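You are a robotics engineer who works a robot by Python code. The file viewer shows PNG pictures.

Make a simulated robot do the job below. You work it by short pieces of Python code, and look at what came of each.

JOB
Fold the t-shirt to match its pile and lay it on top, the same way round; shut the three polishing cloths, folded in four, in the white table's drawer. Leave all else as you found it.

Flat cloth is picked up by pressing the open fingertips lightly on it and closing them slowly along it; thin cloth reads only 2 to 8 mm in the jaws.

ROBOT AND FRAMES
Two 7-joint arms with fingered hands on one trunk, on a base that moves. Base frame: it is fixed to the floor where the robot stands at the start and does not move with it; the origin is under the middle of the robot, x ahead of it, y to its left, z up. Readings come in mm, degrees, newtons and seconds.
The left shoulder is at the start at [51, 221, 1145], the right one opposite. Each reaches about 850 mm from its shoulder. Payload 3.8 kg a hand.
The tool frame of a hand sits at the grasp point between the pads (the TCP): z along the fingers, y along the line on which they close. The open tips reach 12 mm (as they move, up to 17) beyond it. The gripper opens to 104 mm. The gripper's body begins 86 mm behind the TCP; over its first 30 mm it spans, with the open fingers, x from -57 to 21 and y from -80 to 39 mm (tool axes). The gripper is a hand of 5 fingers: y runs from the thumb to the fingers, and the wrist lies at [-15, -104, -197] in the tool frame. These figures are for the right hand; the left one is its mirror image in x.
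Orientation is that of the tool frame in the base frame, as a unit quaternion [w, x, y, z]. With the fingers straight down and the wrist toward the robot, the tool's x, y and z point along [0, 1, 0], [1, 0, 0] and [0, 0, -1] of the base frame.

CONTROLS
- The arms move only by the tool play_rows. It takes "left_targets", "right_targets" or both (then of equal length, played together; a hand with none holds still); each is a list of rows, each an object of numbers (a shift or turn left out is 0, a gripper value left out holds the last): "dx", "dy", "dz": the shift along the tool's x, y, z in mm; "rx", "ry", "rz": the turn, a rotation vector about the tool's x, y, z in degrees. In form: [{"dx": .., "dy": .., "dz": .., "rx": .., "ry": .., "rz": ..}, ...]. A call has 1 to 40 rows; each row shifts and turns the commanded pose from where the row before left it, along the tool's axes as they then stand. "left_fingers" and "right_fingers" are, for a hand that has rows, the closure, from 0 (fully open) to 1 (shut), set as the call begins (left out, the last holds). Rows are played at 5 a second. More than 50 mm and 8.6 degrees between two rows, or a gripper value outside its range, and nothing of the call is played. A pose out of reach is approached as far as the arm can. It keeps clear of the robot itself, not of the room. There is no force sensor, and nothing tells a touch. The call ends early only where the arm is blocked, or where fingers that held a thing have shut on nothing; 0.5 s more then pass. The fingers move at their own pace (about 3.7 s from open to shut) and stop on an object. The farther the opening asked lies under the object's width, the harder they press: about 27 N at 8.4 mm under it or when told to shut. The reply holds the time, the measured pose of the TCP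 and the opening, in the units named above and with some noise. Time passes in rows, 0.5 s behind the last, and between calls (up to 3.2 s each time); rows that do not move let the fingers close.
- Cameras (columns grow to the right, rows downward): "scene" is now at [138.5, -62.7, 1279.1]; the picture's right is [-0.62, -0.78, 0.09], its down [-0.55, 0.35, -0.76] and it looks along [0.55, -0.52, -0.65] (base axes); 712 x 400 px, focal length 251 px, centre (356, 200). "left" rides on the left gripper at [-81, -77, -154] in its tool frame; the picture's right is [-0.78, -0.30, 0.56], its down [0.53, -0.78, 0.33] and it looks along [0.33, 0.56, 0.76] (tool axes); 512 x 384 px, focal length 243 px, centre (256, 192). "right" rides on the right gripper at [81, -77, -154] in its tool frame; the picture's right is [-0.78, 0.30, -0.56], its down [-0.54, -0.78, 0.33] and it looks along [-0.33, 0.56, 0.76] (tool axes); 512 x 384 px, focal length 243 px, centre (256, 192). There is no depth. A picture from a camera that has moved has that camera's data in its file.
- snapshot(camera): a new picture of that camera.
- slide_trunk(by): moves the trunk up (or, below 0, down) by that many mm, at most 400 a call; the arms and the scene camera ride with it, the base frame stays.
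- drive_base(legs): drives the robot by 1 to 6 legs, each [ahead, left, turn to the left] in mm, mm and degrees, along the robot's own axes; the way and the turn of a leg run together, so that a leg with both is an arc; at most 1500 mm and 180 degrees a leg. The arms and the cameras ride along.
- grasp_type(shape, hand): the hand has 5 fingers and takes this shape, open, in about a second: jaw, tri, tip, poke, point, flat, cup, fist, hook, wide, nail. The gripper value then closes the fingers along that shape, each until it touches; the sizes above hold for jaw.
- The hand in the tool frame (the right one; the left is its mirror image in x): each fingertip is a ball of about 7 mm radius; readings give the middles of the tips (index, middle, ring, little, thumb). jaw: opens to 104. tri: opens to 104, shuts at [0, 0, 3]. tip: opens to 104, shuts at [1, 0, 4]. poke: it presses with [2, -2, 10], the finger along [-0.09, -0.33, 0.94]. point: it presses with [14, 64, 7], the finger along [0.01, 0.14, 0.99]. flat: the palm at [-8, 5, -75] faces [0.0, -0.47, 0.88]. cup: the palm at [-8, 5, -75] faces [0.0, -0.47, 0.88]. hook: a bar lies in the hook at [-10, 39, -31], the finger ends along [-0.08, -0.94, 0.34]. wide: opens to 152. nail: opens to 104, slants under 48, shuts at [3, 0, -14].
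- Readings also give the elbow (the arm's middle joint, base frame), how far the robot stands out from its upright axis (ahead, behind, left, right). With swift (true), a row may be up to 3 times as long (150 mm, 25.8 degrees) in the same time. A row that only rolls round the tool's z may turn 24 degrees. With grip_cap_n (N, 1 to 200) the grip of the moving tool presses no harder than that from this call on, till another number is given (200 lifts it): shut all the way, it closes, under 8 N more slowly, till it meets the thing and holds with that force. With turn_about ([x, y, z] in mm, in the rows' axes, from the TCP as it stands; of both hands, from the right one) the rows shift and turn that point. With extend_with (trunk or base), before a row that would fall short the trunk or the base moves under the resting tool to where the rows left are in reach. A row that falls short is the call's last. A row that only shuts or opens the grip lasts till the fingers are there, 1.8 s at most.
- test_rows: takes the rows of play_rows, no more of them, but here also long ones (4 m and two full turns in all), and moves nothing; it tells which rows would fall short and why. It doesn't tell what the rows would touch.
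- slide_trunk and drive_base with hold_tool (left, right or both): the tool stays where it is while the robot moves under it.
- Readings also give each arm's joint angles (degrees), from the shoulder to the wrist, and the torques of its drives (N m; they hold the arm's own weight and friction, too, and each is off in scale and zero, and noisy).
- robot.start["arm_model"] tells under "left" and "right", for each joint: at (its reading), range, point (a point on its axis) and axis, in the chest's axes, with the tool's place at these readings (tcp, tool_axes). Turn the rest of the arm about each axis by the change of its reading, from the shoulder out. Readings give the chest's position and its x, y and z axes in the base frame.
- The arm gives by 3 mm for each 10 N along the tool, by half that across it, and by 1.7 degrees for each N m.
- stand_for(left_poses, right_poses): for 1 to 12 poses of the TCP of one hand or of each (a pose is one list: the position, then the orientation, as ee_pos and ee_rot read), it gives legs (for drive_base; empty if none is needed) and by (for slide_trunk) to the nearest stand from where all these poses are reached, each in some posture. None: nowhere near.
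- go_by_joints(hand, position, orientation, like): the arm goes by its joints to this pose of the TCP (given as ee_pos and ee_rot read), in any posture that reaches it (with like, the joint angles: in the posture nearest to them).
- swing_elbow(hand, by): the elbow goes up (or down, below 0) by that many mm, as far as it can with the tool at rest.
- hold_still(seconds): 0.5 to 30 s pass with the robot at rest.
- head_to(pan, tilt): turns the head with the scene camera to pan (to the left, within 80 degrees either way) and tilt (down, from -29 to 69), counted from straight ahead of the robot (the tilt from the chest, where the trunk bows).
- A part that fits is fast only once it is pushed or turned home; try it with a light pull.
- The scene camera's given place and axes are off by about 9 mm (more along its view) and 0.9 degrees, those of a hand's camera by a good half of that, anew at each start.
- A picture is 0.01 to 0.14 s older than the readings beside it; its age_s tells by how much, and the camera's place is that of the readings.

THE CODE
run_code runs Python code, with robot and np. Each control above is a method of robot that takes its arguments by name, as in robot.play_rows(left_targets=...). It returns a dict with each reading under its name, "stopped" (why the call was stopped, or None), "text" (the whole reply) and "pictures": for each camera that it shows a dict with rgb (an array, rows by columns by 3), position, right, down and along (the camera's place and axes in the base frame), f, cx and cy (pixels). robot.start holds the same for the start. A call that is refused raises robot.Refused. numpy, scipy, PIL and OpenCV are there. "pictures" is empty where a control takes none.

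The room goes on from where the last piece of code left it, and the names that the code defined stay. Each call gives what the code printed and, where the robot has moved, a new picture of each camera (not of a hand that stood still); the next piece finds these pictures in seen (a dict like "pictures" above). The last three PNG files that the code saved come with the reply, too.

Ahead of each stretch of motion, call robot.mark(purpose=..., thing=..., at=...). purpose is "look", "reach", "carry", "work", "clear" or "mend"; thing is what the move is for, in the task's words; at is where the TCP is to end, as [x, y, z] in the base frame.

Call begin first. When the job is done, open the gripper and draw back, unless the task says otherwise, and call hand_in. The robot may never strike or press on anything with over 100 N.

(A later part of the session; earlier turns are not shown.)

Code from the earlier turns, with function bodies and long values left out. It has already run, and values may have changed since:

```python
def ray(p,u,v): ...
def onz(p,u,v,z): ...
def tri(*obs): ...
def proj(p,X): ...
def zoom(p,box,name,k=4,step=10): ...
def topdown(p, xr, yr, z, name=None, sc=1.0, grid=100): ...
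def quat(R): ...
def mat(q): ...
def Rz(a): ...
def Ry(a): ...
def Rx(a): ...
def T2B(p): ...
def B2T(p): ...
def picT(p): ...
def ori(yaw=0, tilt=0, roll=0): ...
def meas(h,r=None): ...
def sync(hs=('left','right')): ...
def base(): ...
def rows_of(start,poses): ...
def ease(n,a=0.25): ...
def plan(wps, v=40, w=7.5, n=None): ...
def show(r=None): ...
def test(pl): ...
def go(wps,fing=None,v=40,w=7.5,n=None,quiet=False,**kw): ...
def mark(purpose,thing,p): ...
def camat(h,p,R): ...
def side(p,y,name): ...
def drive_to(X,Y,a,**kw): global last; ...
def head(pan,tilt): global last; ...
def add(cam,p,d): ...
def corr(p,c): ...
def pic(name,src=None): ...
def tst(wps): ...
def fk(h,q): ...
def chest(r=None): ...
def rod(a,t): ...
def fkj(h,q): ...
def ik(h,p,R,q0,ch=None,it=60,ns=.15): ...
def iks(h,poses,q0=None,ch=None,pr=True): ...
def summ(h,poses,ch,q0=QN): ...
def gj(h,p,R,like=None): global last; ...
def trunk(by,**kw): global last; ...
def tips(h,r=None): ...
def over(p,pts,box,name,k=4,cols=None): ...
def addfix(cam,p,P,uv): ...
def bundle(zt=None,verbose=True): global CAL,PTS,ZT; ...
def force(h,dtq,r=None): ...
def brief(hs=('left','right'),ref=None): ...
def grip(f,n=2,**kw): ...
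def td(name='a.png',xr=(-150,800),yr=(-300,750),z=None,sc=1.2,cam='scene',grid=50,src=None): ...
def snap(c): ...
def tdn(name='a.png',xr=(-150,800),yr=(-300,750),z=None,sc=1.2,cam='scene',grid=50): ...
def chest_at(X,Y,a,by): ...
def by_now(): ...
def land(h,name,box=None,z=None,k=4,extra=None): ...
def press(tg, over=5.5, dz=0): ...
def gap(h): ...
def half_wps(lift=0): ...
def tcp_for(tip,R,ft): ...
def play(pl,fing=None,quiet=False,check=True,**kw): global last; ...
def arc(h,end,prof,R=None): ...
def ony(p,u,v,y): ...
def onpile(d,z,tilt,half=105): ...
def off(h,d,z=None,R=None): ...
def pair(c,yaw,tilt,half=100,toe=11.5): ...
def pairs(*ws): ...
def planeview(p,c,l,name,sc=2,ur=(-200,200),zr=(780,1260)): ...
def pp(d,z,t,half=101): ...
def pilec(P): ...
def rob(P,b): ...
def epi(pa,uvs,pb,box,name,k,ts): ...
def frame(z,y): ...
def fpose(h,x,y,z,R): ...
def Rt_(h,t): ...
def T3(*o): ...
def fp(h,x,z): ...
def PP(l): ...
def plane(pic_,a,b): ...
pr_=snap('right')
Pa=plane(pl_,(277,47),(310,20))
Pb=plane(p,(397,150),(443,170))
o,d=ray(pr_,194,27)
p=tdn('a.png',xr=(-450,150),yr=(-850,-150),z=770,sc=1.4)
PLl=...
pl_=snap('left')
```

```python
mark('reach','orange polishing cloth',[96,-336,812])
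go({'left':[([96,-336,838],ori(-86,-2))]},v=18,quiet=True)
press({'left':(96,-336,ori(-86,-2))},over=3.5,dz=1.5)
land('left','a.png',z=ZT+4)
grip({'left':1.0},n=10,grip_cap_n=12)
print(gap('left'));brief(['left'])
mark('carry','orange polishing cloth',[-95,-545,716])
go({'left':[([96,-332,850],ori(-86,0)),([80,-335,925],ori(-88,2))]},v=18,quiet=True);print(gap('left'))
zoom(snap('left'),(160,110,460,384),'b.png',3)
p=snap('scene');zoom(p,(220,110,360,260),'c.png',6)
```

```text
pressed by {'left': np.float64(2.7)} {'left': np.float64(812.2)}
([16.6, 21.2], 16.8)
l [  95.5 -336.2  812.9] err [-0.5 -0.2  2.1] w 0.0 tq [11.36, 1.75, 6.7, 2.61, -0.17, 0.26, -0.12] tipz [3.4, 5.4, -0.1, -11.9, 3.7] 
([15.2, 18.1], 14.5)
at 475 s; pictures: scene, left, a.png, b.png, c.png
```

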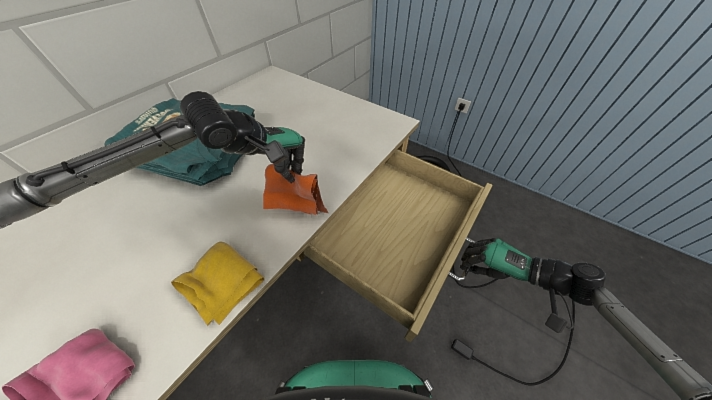

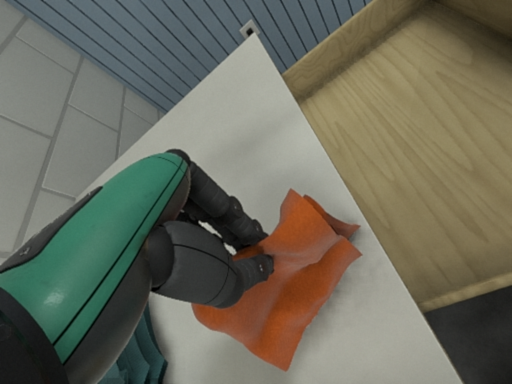

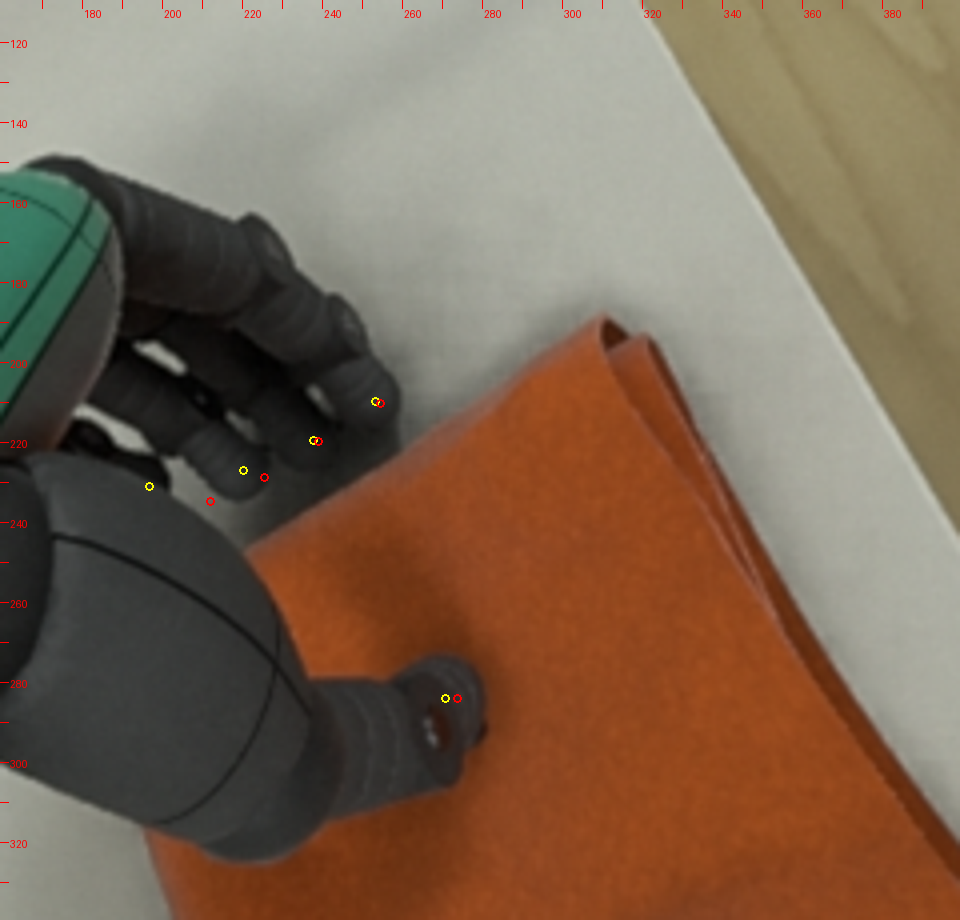

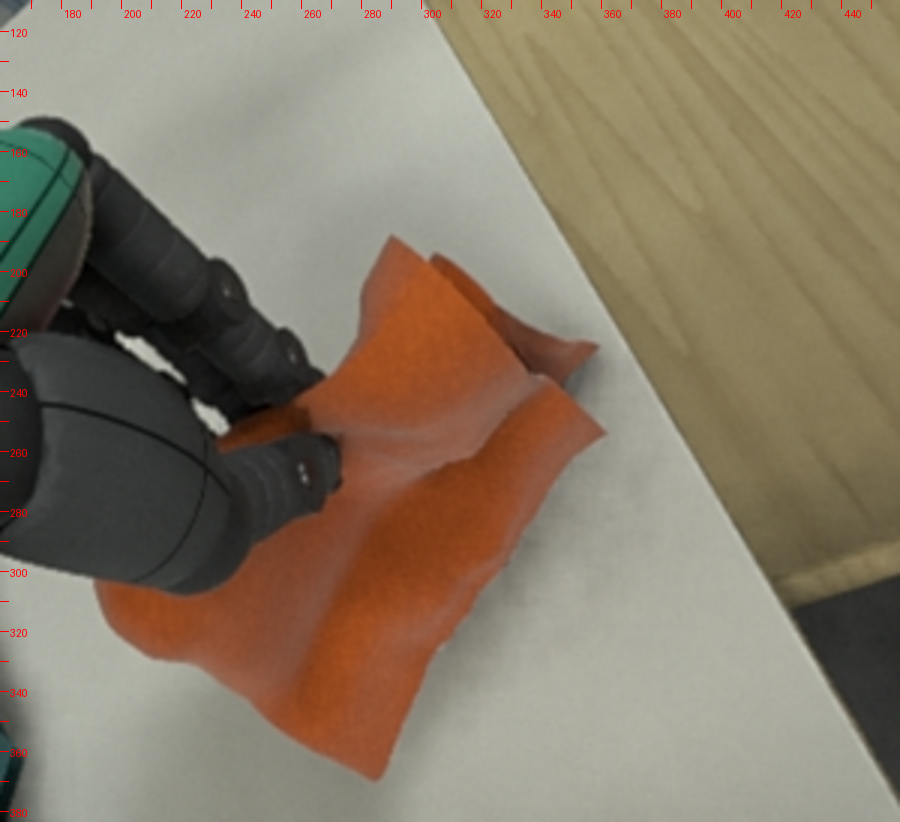

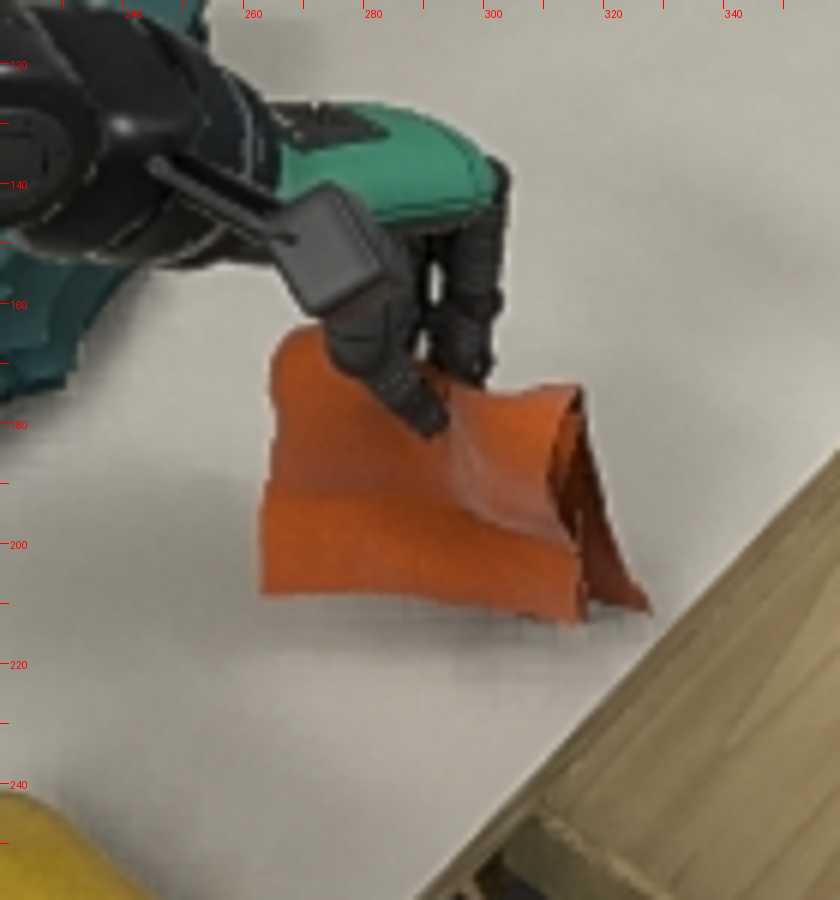

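```python
PLl=[([-40,-340,925],ori(-90,-8)),([-100,-352,862],ori(-92,-18)),([-102,-385,808],ori(-92,-18)),([-102,-440,776],ori(-92,-10))]
_=iks('left',PP(PLl))
go({'left':PLl},v=20,quiet=True);brief(['left'])
zoom(snap('left'),(160,110,460,384),'b.png',3)
p=snap('scene');zoom(p,(300,140,480,330),'c.png',5)
```

```text
l [ -40. -340.  925.] q [ 68.  37. -76. 111.  53. -72.  37.] err 0 margin 33 elb [ 140.   20. 1114.] wr [ -25. -264. 1135.]
l [-100. -352.  862.] q [ 69.  23. -85.  98.  55. -73.  39.] err 0 margin 42 elb [ 101.  -42. 1102.] wr [ -84. -314. 1082.]
l [-102. -385.  808.] q [ 65.  16. -85.  84.  52. -68.  34.] err 0 margin 39 elb [  70.  -61. 1077.] wr [ -86. -347. 1028.]
l [-102. -440.  776.] q [ 60.   9. -82.  71.  44. -57.  29.] err 0 margin 32 elb [  37.  -73. 1054.] wr [ -85. -372.  988.]
l [-102.3 -439.3  775.2] err [-0.3  0.7 -0.8] w 0.0 tq [14.86, -3.35, 7.12, 4.71, -0.27, 0.55, -0.08] tipz [2.3, 3.3, -0.2, -11.9, 3.0]
at 481 s; pictures: scene, left, b.png, c.png
```

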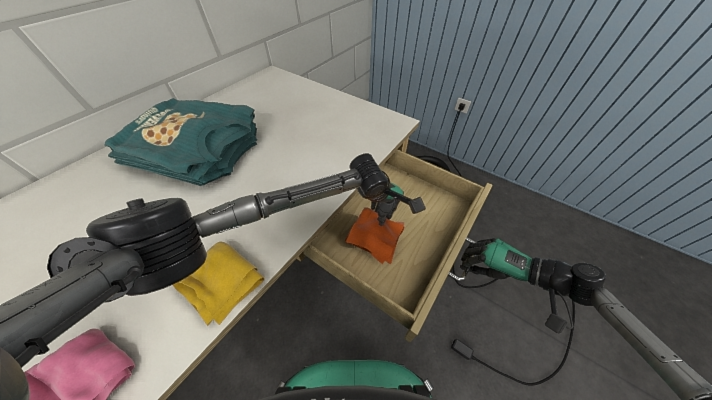

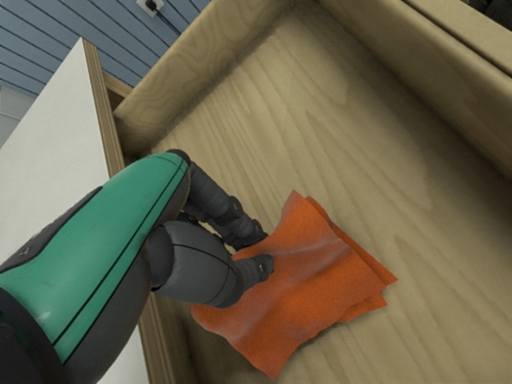

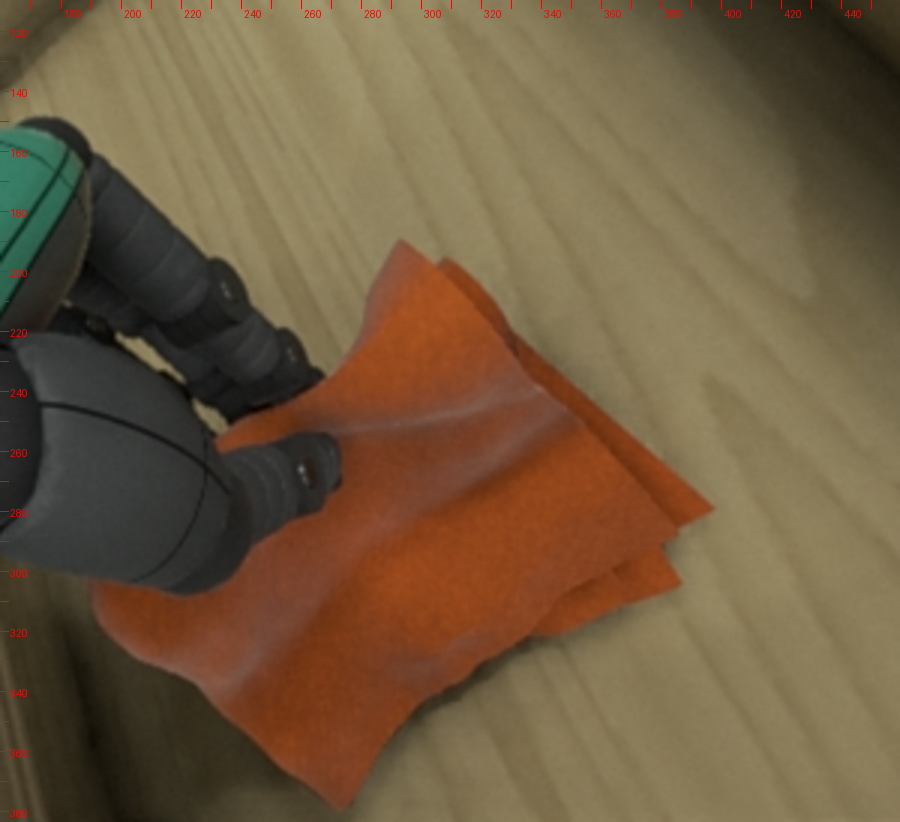

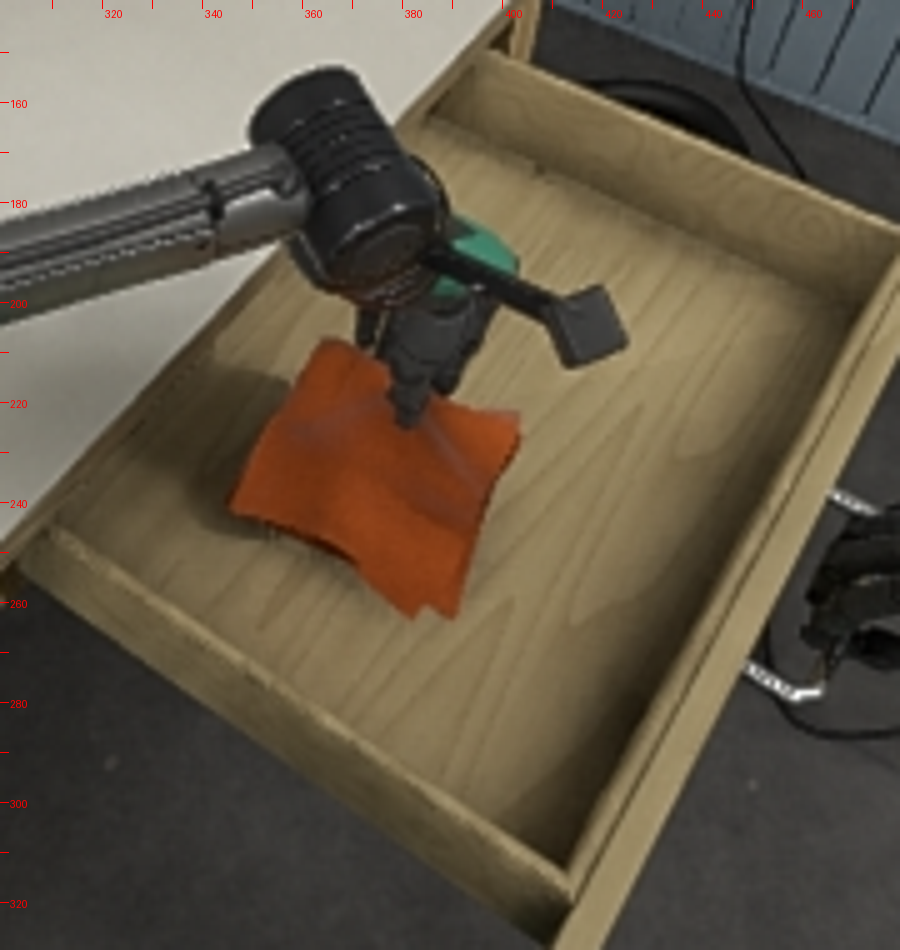

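```python
PLl=[([-102,-505,742],ori(-91,8)),([-102,-554,725],ori(-90,20))]
_=iks('left',PP(PLl))
go({'left':PLl},v=18,quiet=True);brief(['left'])
mark('clear','orange polishing cloth',[-102,-548,770])
go({'left':[([-102,-553,728],ori(-90,20))]},n=4,fing={'left':0.62},quiet=True)
zoom(snap('left'),(160,110,460,384),'a.png',3)
go({'left':[([-102,-548,762],ori(-90,17))]},v=12,quiet=True)
zoom(snap('left'),(160,110,460,384),'b.png',3)
p=snap('scene');zoom(p,(300,140,480,330),'c.png',5)
```

```text
l [-102. -505.  742.] q [ 52.   3. -78.  57.  26. -34.  34.] err 0 margin 26 elb [   0.  -74. 1026.] wr [ -85. -374.  923.]
l [-102. -554.  725.] q [ 50.  -9. -75.  34.   4. -13.  48.] err 0 margin 14 elb [ -54.  -98. 1026.] wr [ -87. -388.  875.]
l [-102.9 -553.3  724.2] err [-0.9  0.7 -0.8] w 0.0 tq [14.99, -5.66, 4.74, 4.26, -0.2, 0.52, -0.02] tipz [2.3, 3.3, -0.2, -11.9, 3.0]
at 486 s; pictures: scene, left, a.png, b.png, c.png
```

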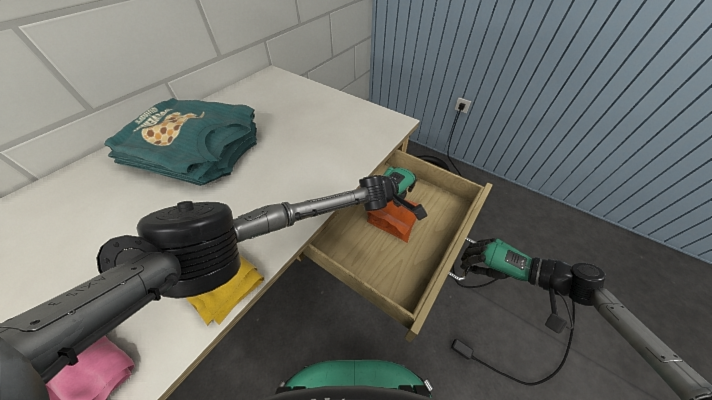

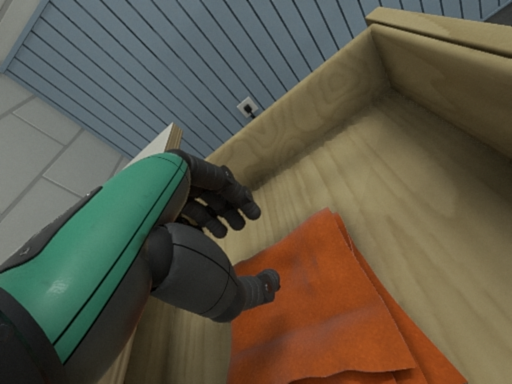

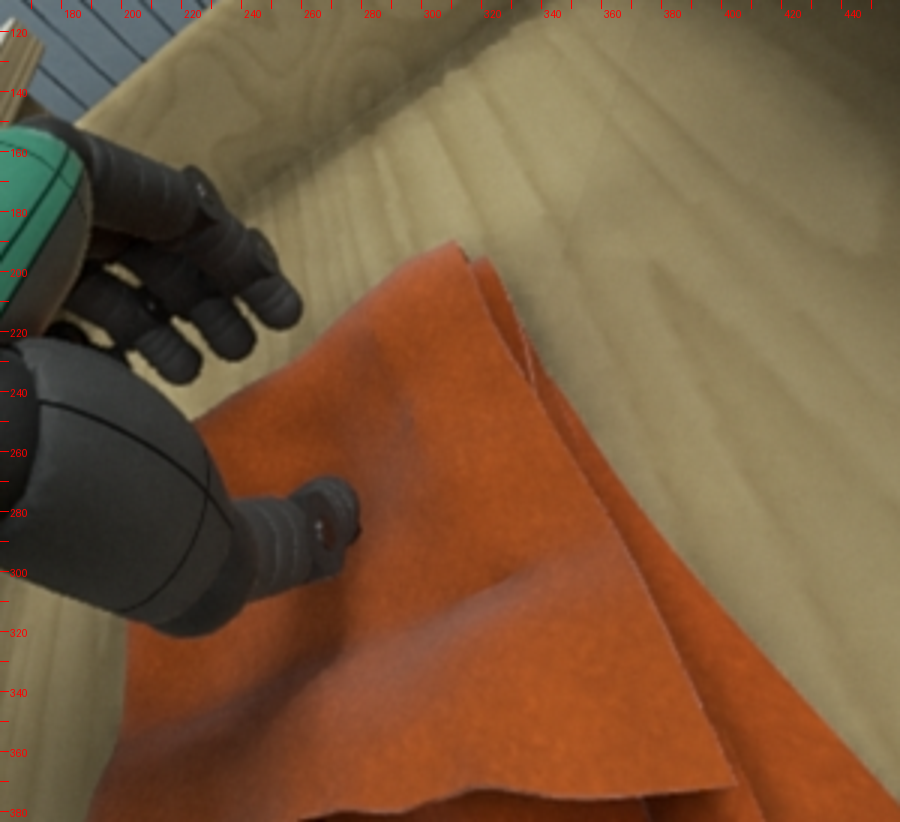

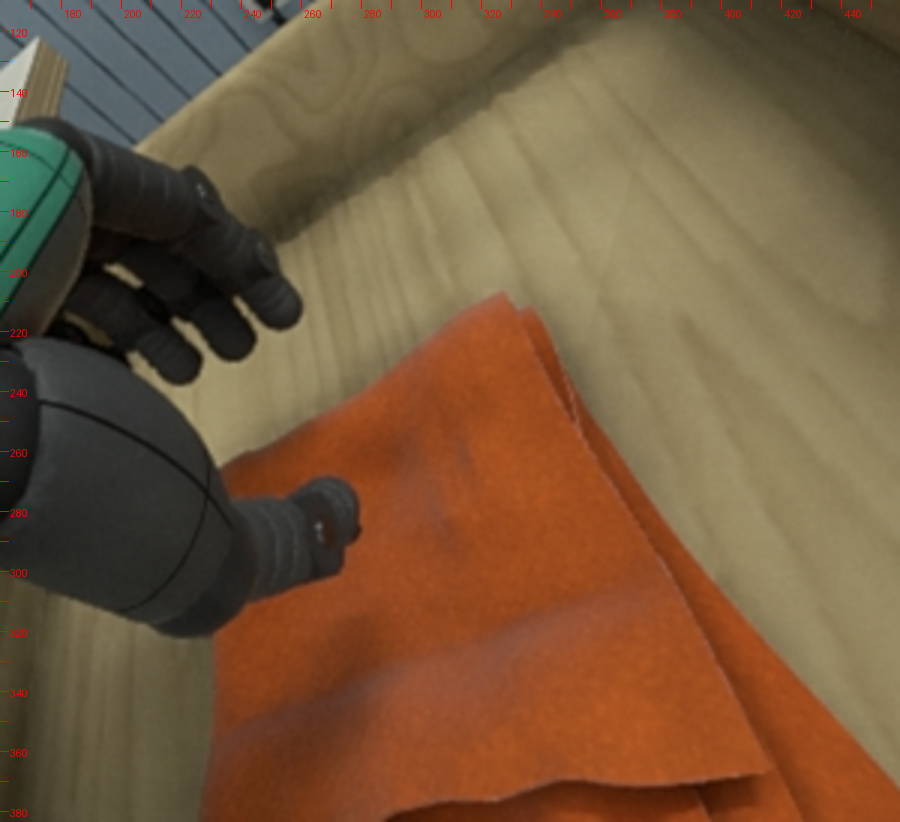

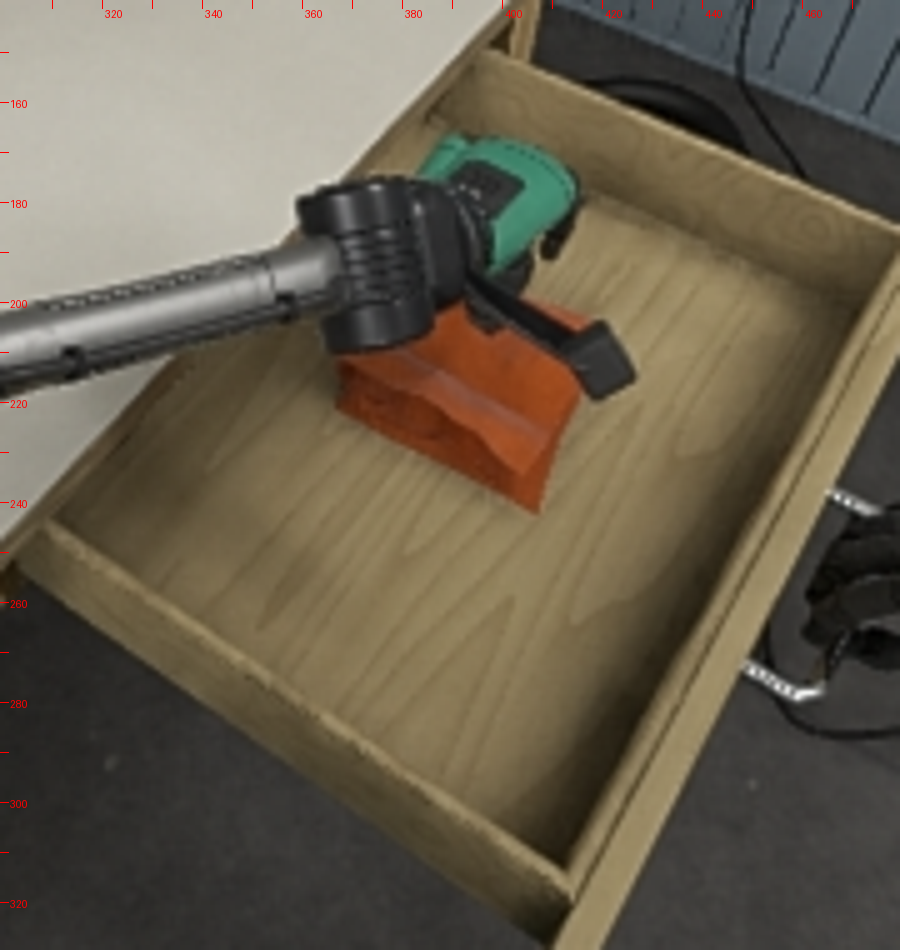

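```python
PLl=[([-85,-500,850],ori(-90,8)),([45,-330,892],ori(-90,0)),([94,-165,882],ori(-90,-2)),([95,-136,862],ori(-90,-2))]
_=iks('left',PP(PLl))
mark('reach','yellow polishing cloth',[95,-136,812])
go({'left':PLl},v=32,fing={'left':0.58})
p=tdn('a.png',xr=(-300,50),yr=(-700,-250),z=712,sc=2.2)
pl_=snap('left');topdown(pl_,(0,220),(-220,0),ZT+16,'b.png',3.5,20)
print(tips('left'))
```

```text
l [ -85. -500.  850.] q [ 65.  13. -83.  78.  35. -46.  41.] err 0 margin 36 elb [  62.  -71. 1080.] wr [ -70. -369. 1031.]
l [  45. -330.  892.] q [ 64.  51. -76. 110.  52. -53.  28.] err 0 margin 34 elb [ 156.   88. 1118.] wr [  60. -226. 1089.]
l [  94. -165.  882.] q [ 51.  84. -72. 129.  60. -40.  17.] err 0 margin 15 elb [ 143.  244. 1185.] wr [ 109.  -67. 1083.]
l [  95. -136.  862.] q [ 44.  89. -70. 130.  58. -34.  17.] err 0 margin 14 elb [ 135.  261. 1197.] wr [ 110.  -38. 1063.]
t 491.0 stopped None base [-315.6   11.   -54.4] chest [-321.3   18.4 1219.9] bow 4.3 [-291.0, 165.0] out [440.0, 340.0, 580.0, 510.0]
left [  94.9 -134.8  860.9] err [-0.1  1.2 -1.1] 0.4deg w 42.5 q [67.4, 89.3, -94.4, 130.7, 57.0, -32.8, 17.7] tq [6.76, 2.89, 7.38, 2.91, -0.13, 0.57, -0.07] elb [ 134.1  261.9 1200. ]
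right [-331.2 -475.   719.7] err [ 3.8  1.  -0.3] 1.0deg w 0.0 q [-10.9, 42.3, -3.8, 81.0, 119.9, -52.5, -103.0] tq [4.14, 11.35, 6.92, 3.46, 0.85, -0.38, 0.39] elb [-653.2 -232.9  998.9]
[[  89.1 -162.3  855.9]
 [ 106.3 -164.4  856.3]
 [ 121.8 -163.8  860. ]
 [ 136.8 -166.5  872.2]
 [  95.1 -104.6  858.7]]
at 491 s; pictures: scene, left, a.png, b.png
```

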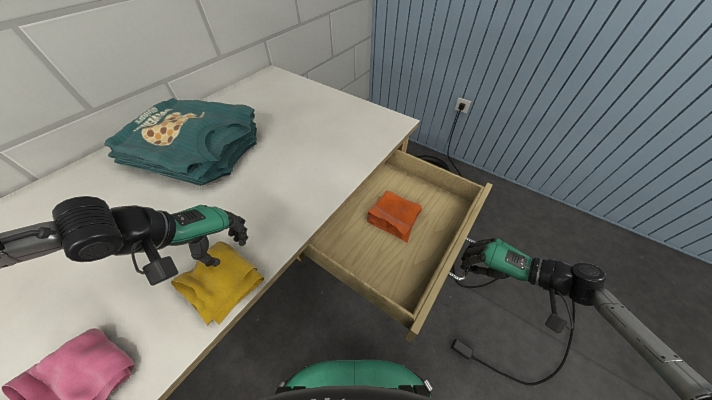

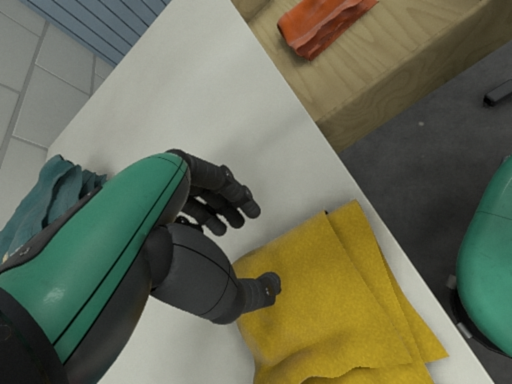

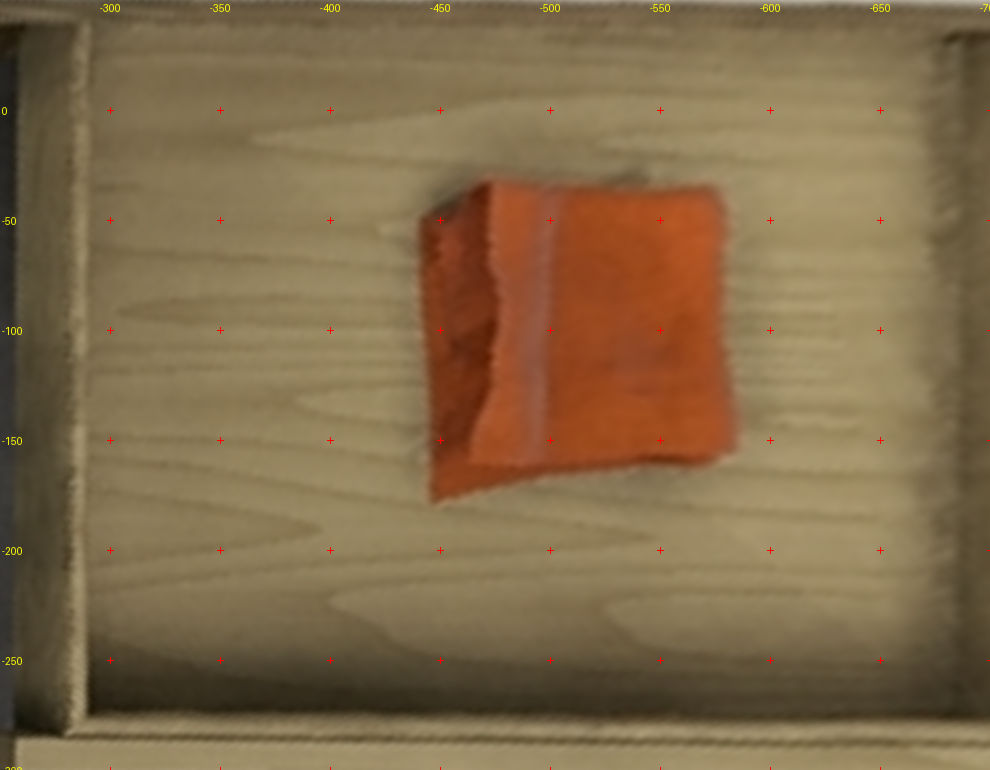

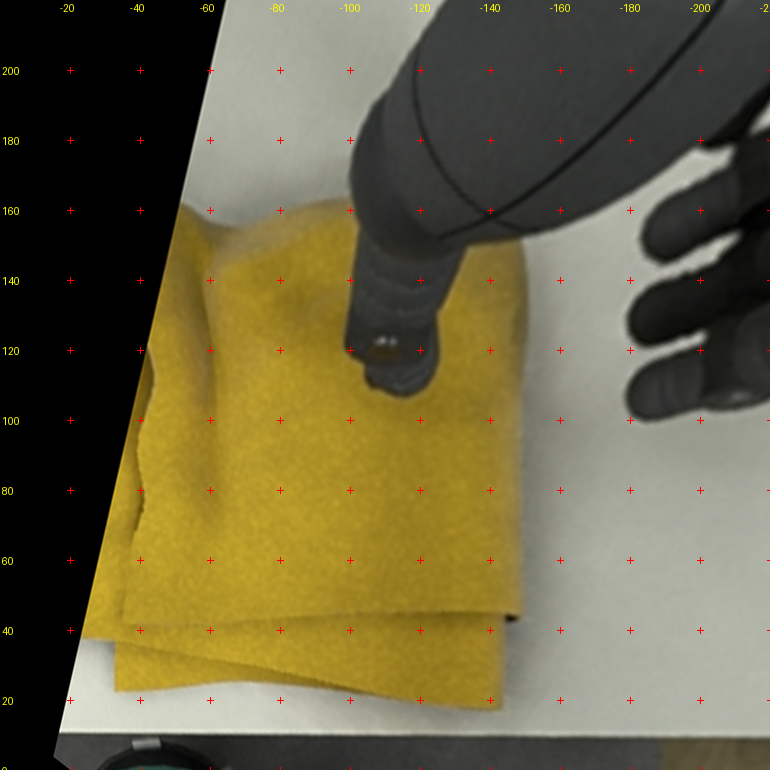

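```python
go({'left':[([93,-138,838],ori(-90,-2))]},v=18,quiet=True)
press({'left':(93,-138,ori(-90,-2))},over=3.5,dz=1.5)
grip({'left':1.0},n=10,grip_cap_n=12)
print(gap('left'));brief(['left'])
mark('carry','yellow polishing cloth',[-58,-404,723])
PLl=[([95,-138,850],ori(-90,-2)),([92,-200,918],ori(-90,-4)),([40,-315,928],ori(-90,-8)),([-70,-340,915],ori(-91,-14))]
_=iks('left',PP(PLl))
go({'left':PLl},v=22,quiet=True);print(gap('left'))
zoom(snap('left'),(160,110,460,384),'b.png',3)
p=snap('scene');zoom(p,(270,120,450,310),'c.png',5)
```

```text
pressed by {'left': np.float64(2.8)} {'left': np.float64(812.3)}
([16.7, 19.6], 16.1)
l [  92.7 -138.2  812. ] err [-0.3 -0.2  1.8] w 0.0 tq [5.02, 4.24, 5.31, 1.42, -0.13, 0.11, -0.13] tipz [2.6, 4.5, -0.3, -12.1, 2.2] 
l [  95. -138.  850.] q [ 54.  87. -83. 129.  56. -32.  18.] err 0 margin 15 elb [ 138.  256. 1192.] wr [ 110.  -40. 1051.]
l [  92. -200.  918.] q [ 59.  77. -71. 127.  66. -51.  17.] err 0 margin 17 elb [ 155.  212. 1173.] wr [ 107. -110. 1122.]
l [  40. -315.  928.] q [ 67.  49. -72. 111.  61. -67.  25.] err 0 margin 33 elb [ 158.   74. 1128.] wr [  55. -239. 1138.]
l [ -70. -340.  915.] q [ 74.  31. -82. 107.  58. -74.  40.] err 0 margin 37 elb [ 130.  -13. 1128.] wr [ -54. -287. 1132.]
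([17.7, 19.6], 16.5)
at 503 s; pictures: scene, left, b.png, c.png
```

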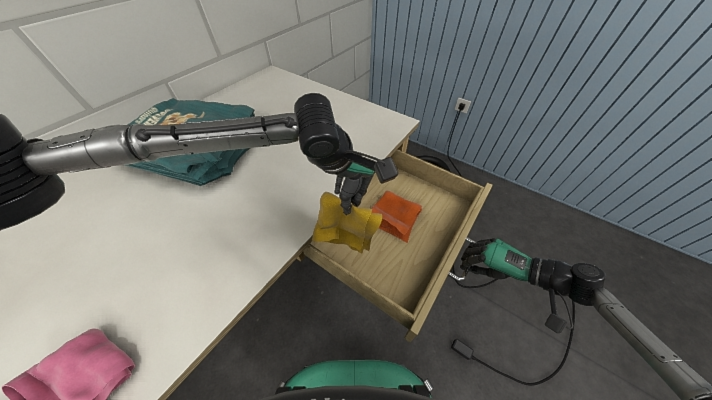

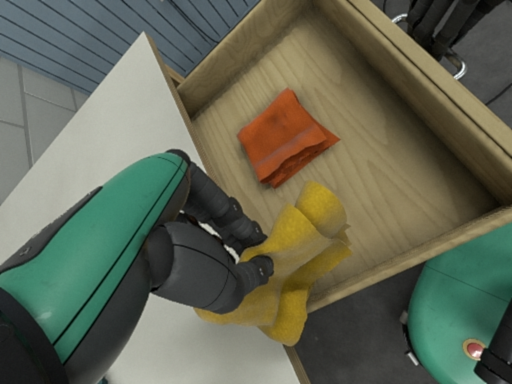

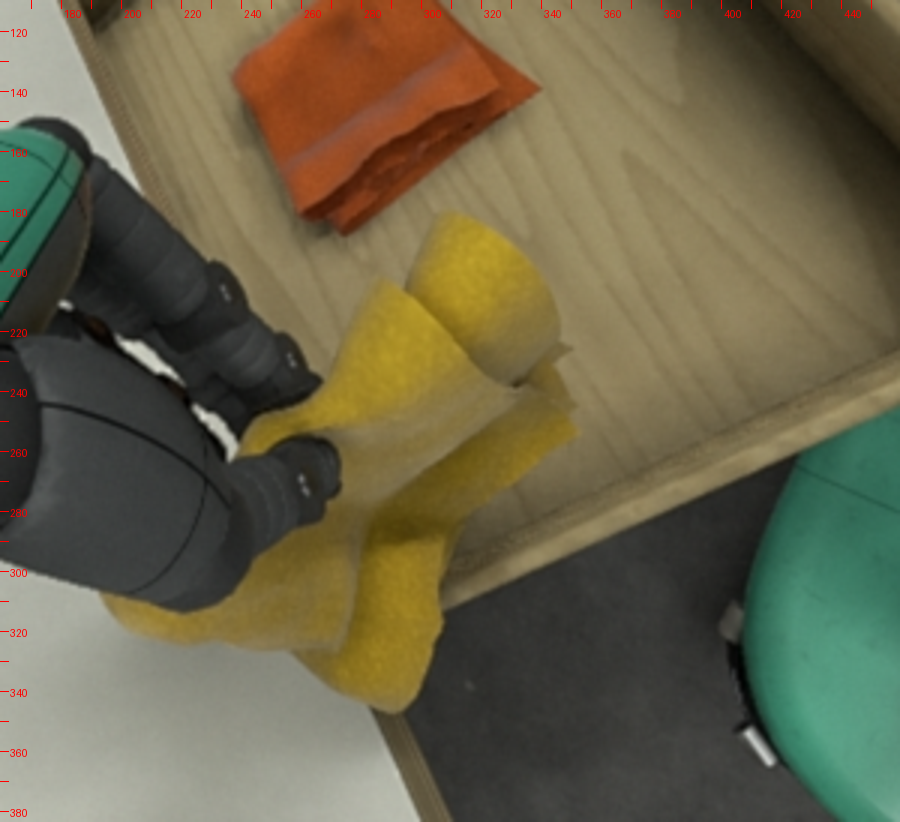

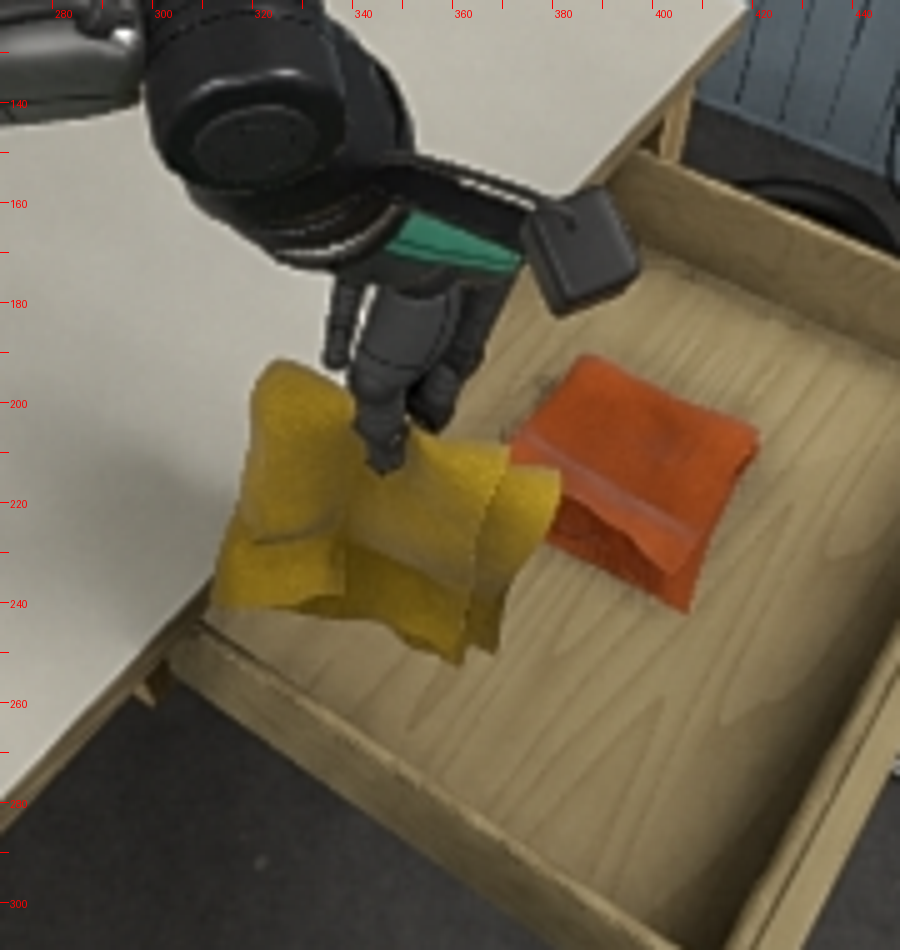

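```python
pl_=snap('left');p=snap('scene')
print(tri((pl_,293,346),(p,313,240)));print(tri((pl_,352,254),(p,361.5,252)));print(tri((pl_,193,308),(p,325,192)));print(tri((pl_,310,180),(p,381,214)));print(tri((pl_,351,226),(p,369,250)))
print('orange top edge',tri((pl_,261,181),(p,372,208)),tri((pl_,325,140),(p,405,234)))
```

```text
(array([ -30.1, -254.9,  854.7]), [0.1, 0.1])
(array([-119. , -301.1,  828.2]), [4.4, 4.4])
(array([ -23.2, -317.9,  947.1]), [0.2, 0.2])
(array([-130.2, -358.6,  910.9]), [0.5, 0.5])
(array([-127.5, -324.6,  806.4]), [1.3, 1.3])
orange top edge (array([ -69.7, -422.9,  815.7]), [3.6, 3.6]) (array([-159. , -463.8,  712.3]), [3.6, 3.6])
at 503 s; pictures: none, as the robot has not moved
```

```python
PLl=[([-74,-362,852],ori(-92,-14)),([-72,-372,808],ori(-92,-14)),([-66,-394,768],ori(-92,-6)),([-60,-407,738],ori(-92,4)),([-58,-410,724],ori(-92,9))]
go({'left':PLl},v=16,quiet=True);brief(['left'])
zoom(snap('left'),(160,110,512,384),'b.png',3)
p=snap('scene');zoom(p,(280,150,460,330),'c.png',5)
```

```text
l [ -57.4 -408.9  723.1] err [ 0.6  1.1 -0.9] w 0.0 tq [13.89, -0.7, 7.47, 4.54, -0.5, 0.44, -0.07] tipz [2.5, 4.5, -0.3, -12.1, 2.2]
at 507 s; pictures: scene, left, b.png, c.png
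```

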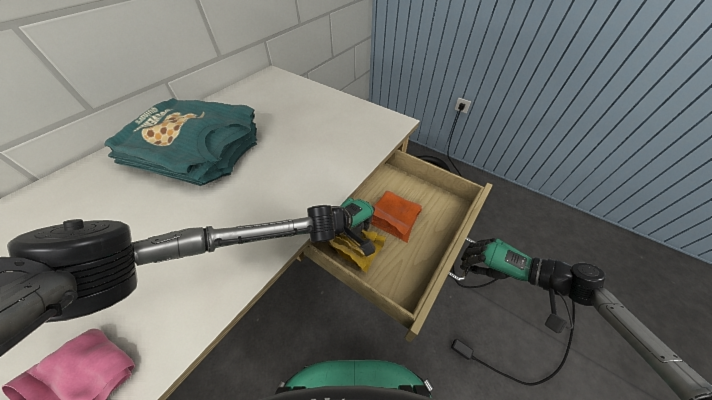

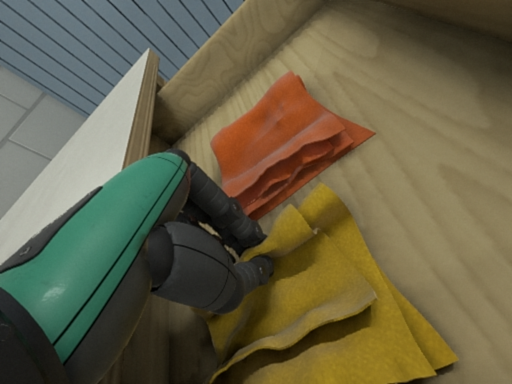

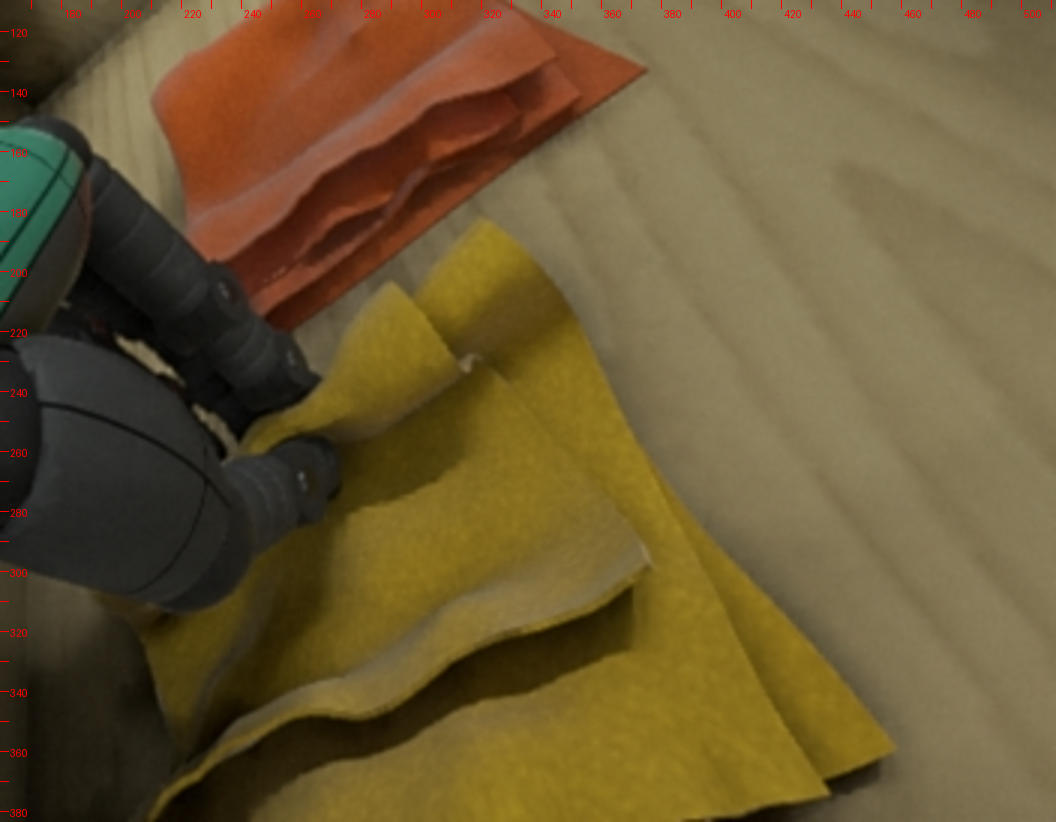

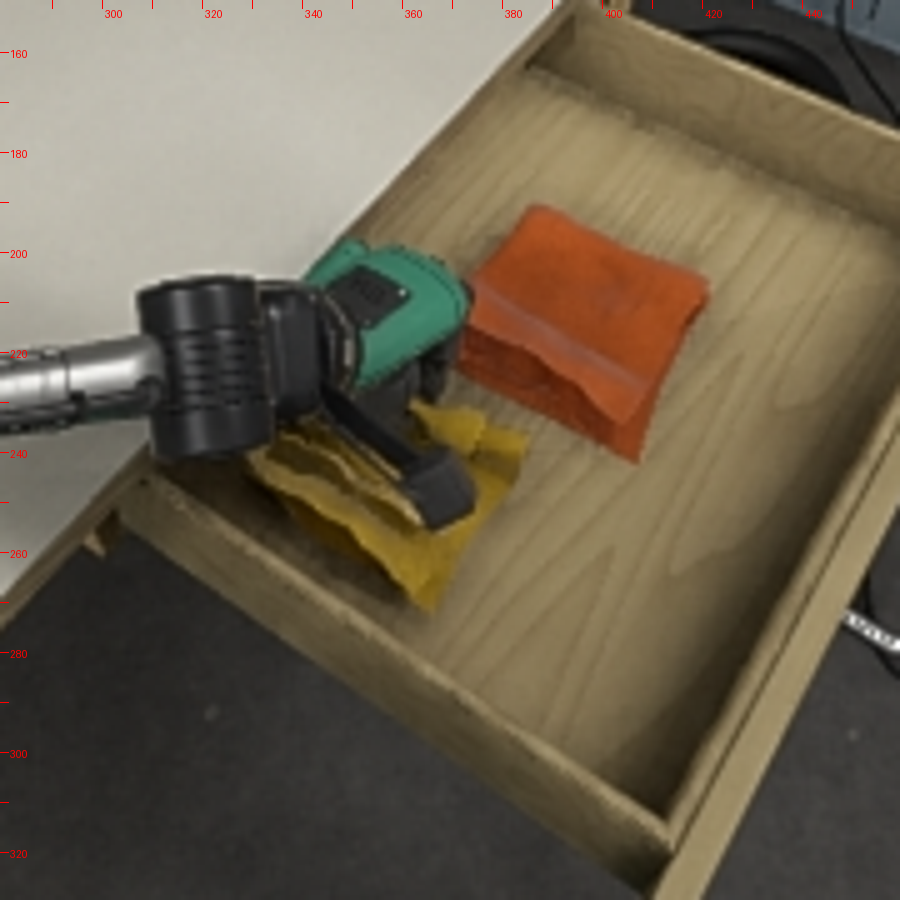

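```python
mark('clear','yellow polishing cloth',[-60,-404,768])
go({'left':[([-58,-406,722],ori(-92,9))]},n=5,fing={'left':0.55},quiet=True)
zoom(snap('left'),(160,110,512,384),'a.png',3)
go({'left':[([-62,-400,768],ori(-92,2))]},v=12,quiet=True)
zoom(snap('left'),(160,110,512,384),'b.png',3)
p=snap('scene');zoom(p,(280,150,460,330),'c.png',5)
```

```text
at 510 s; pictures: scene, left, a.png, b.png, c.png
```

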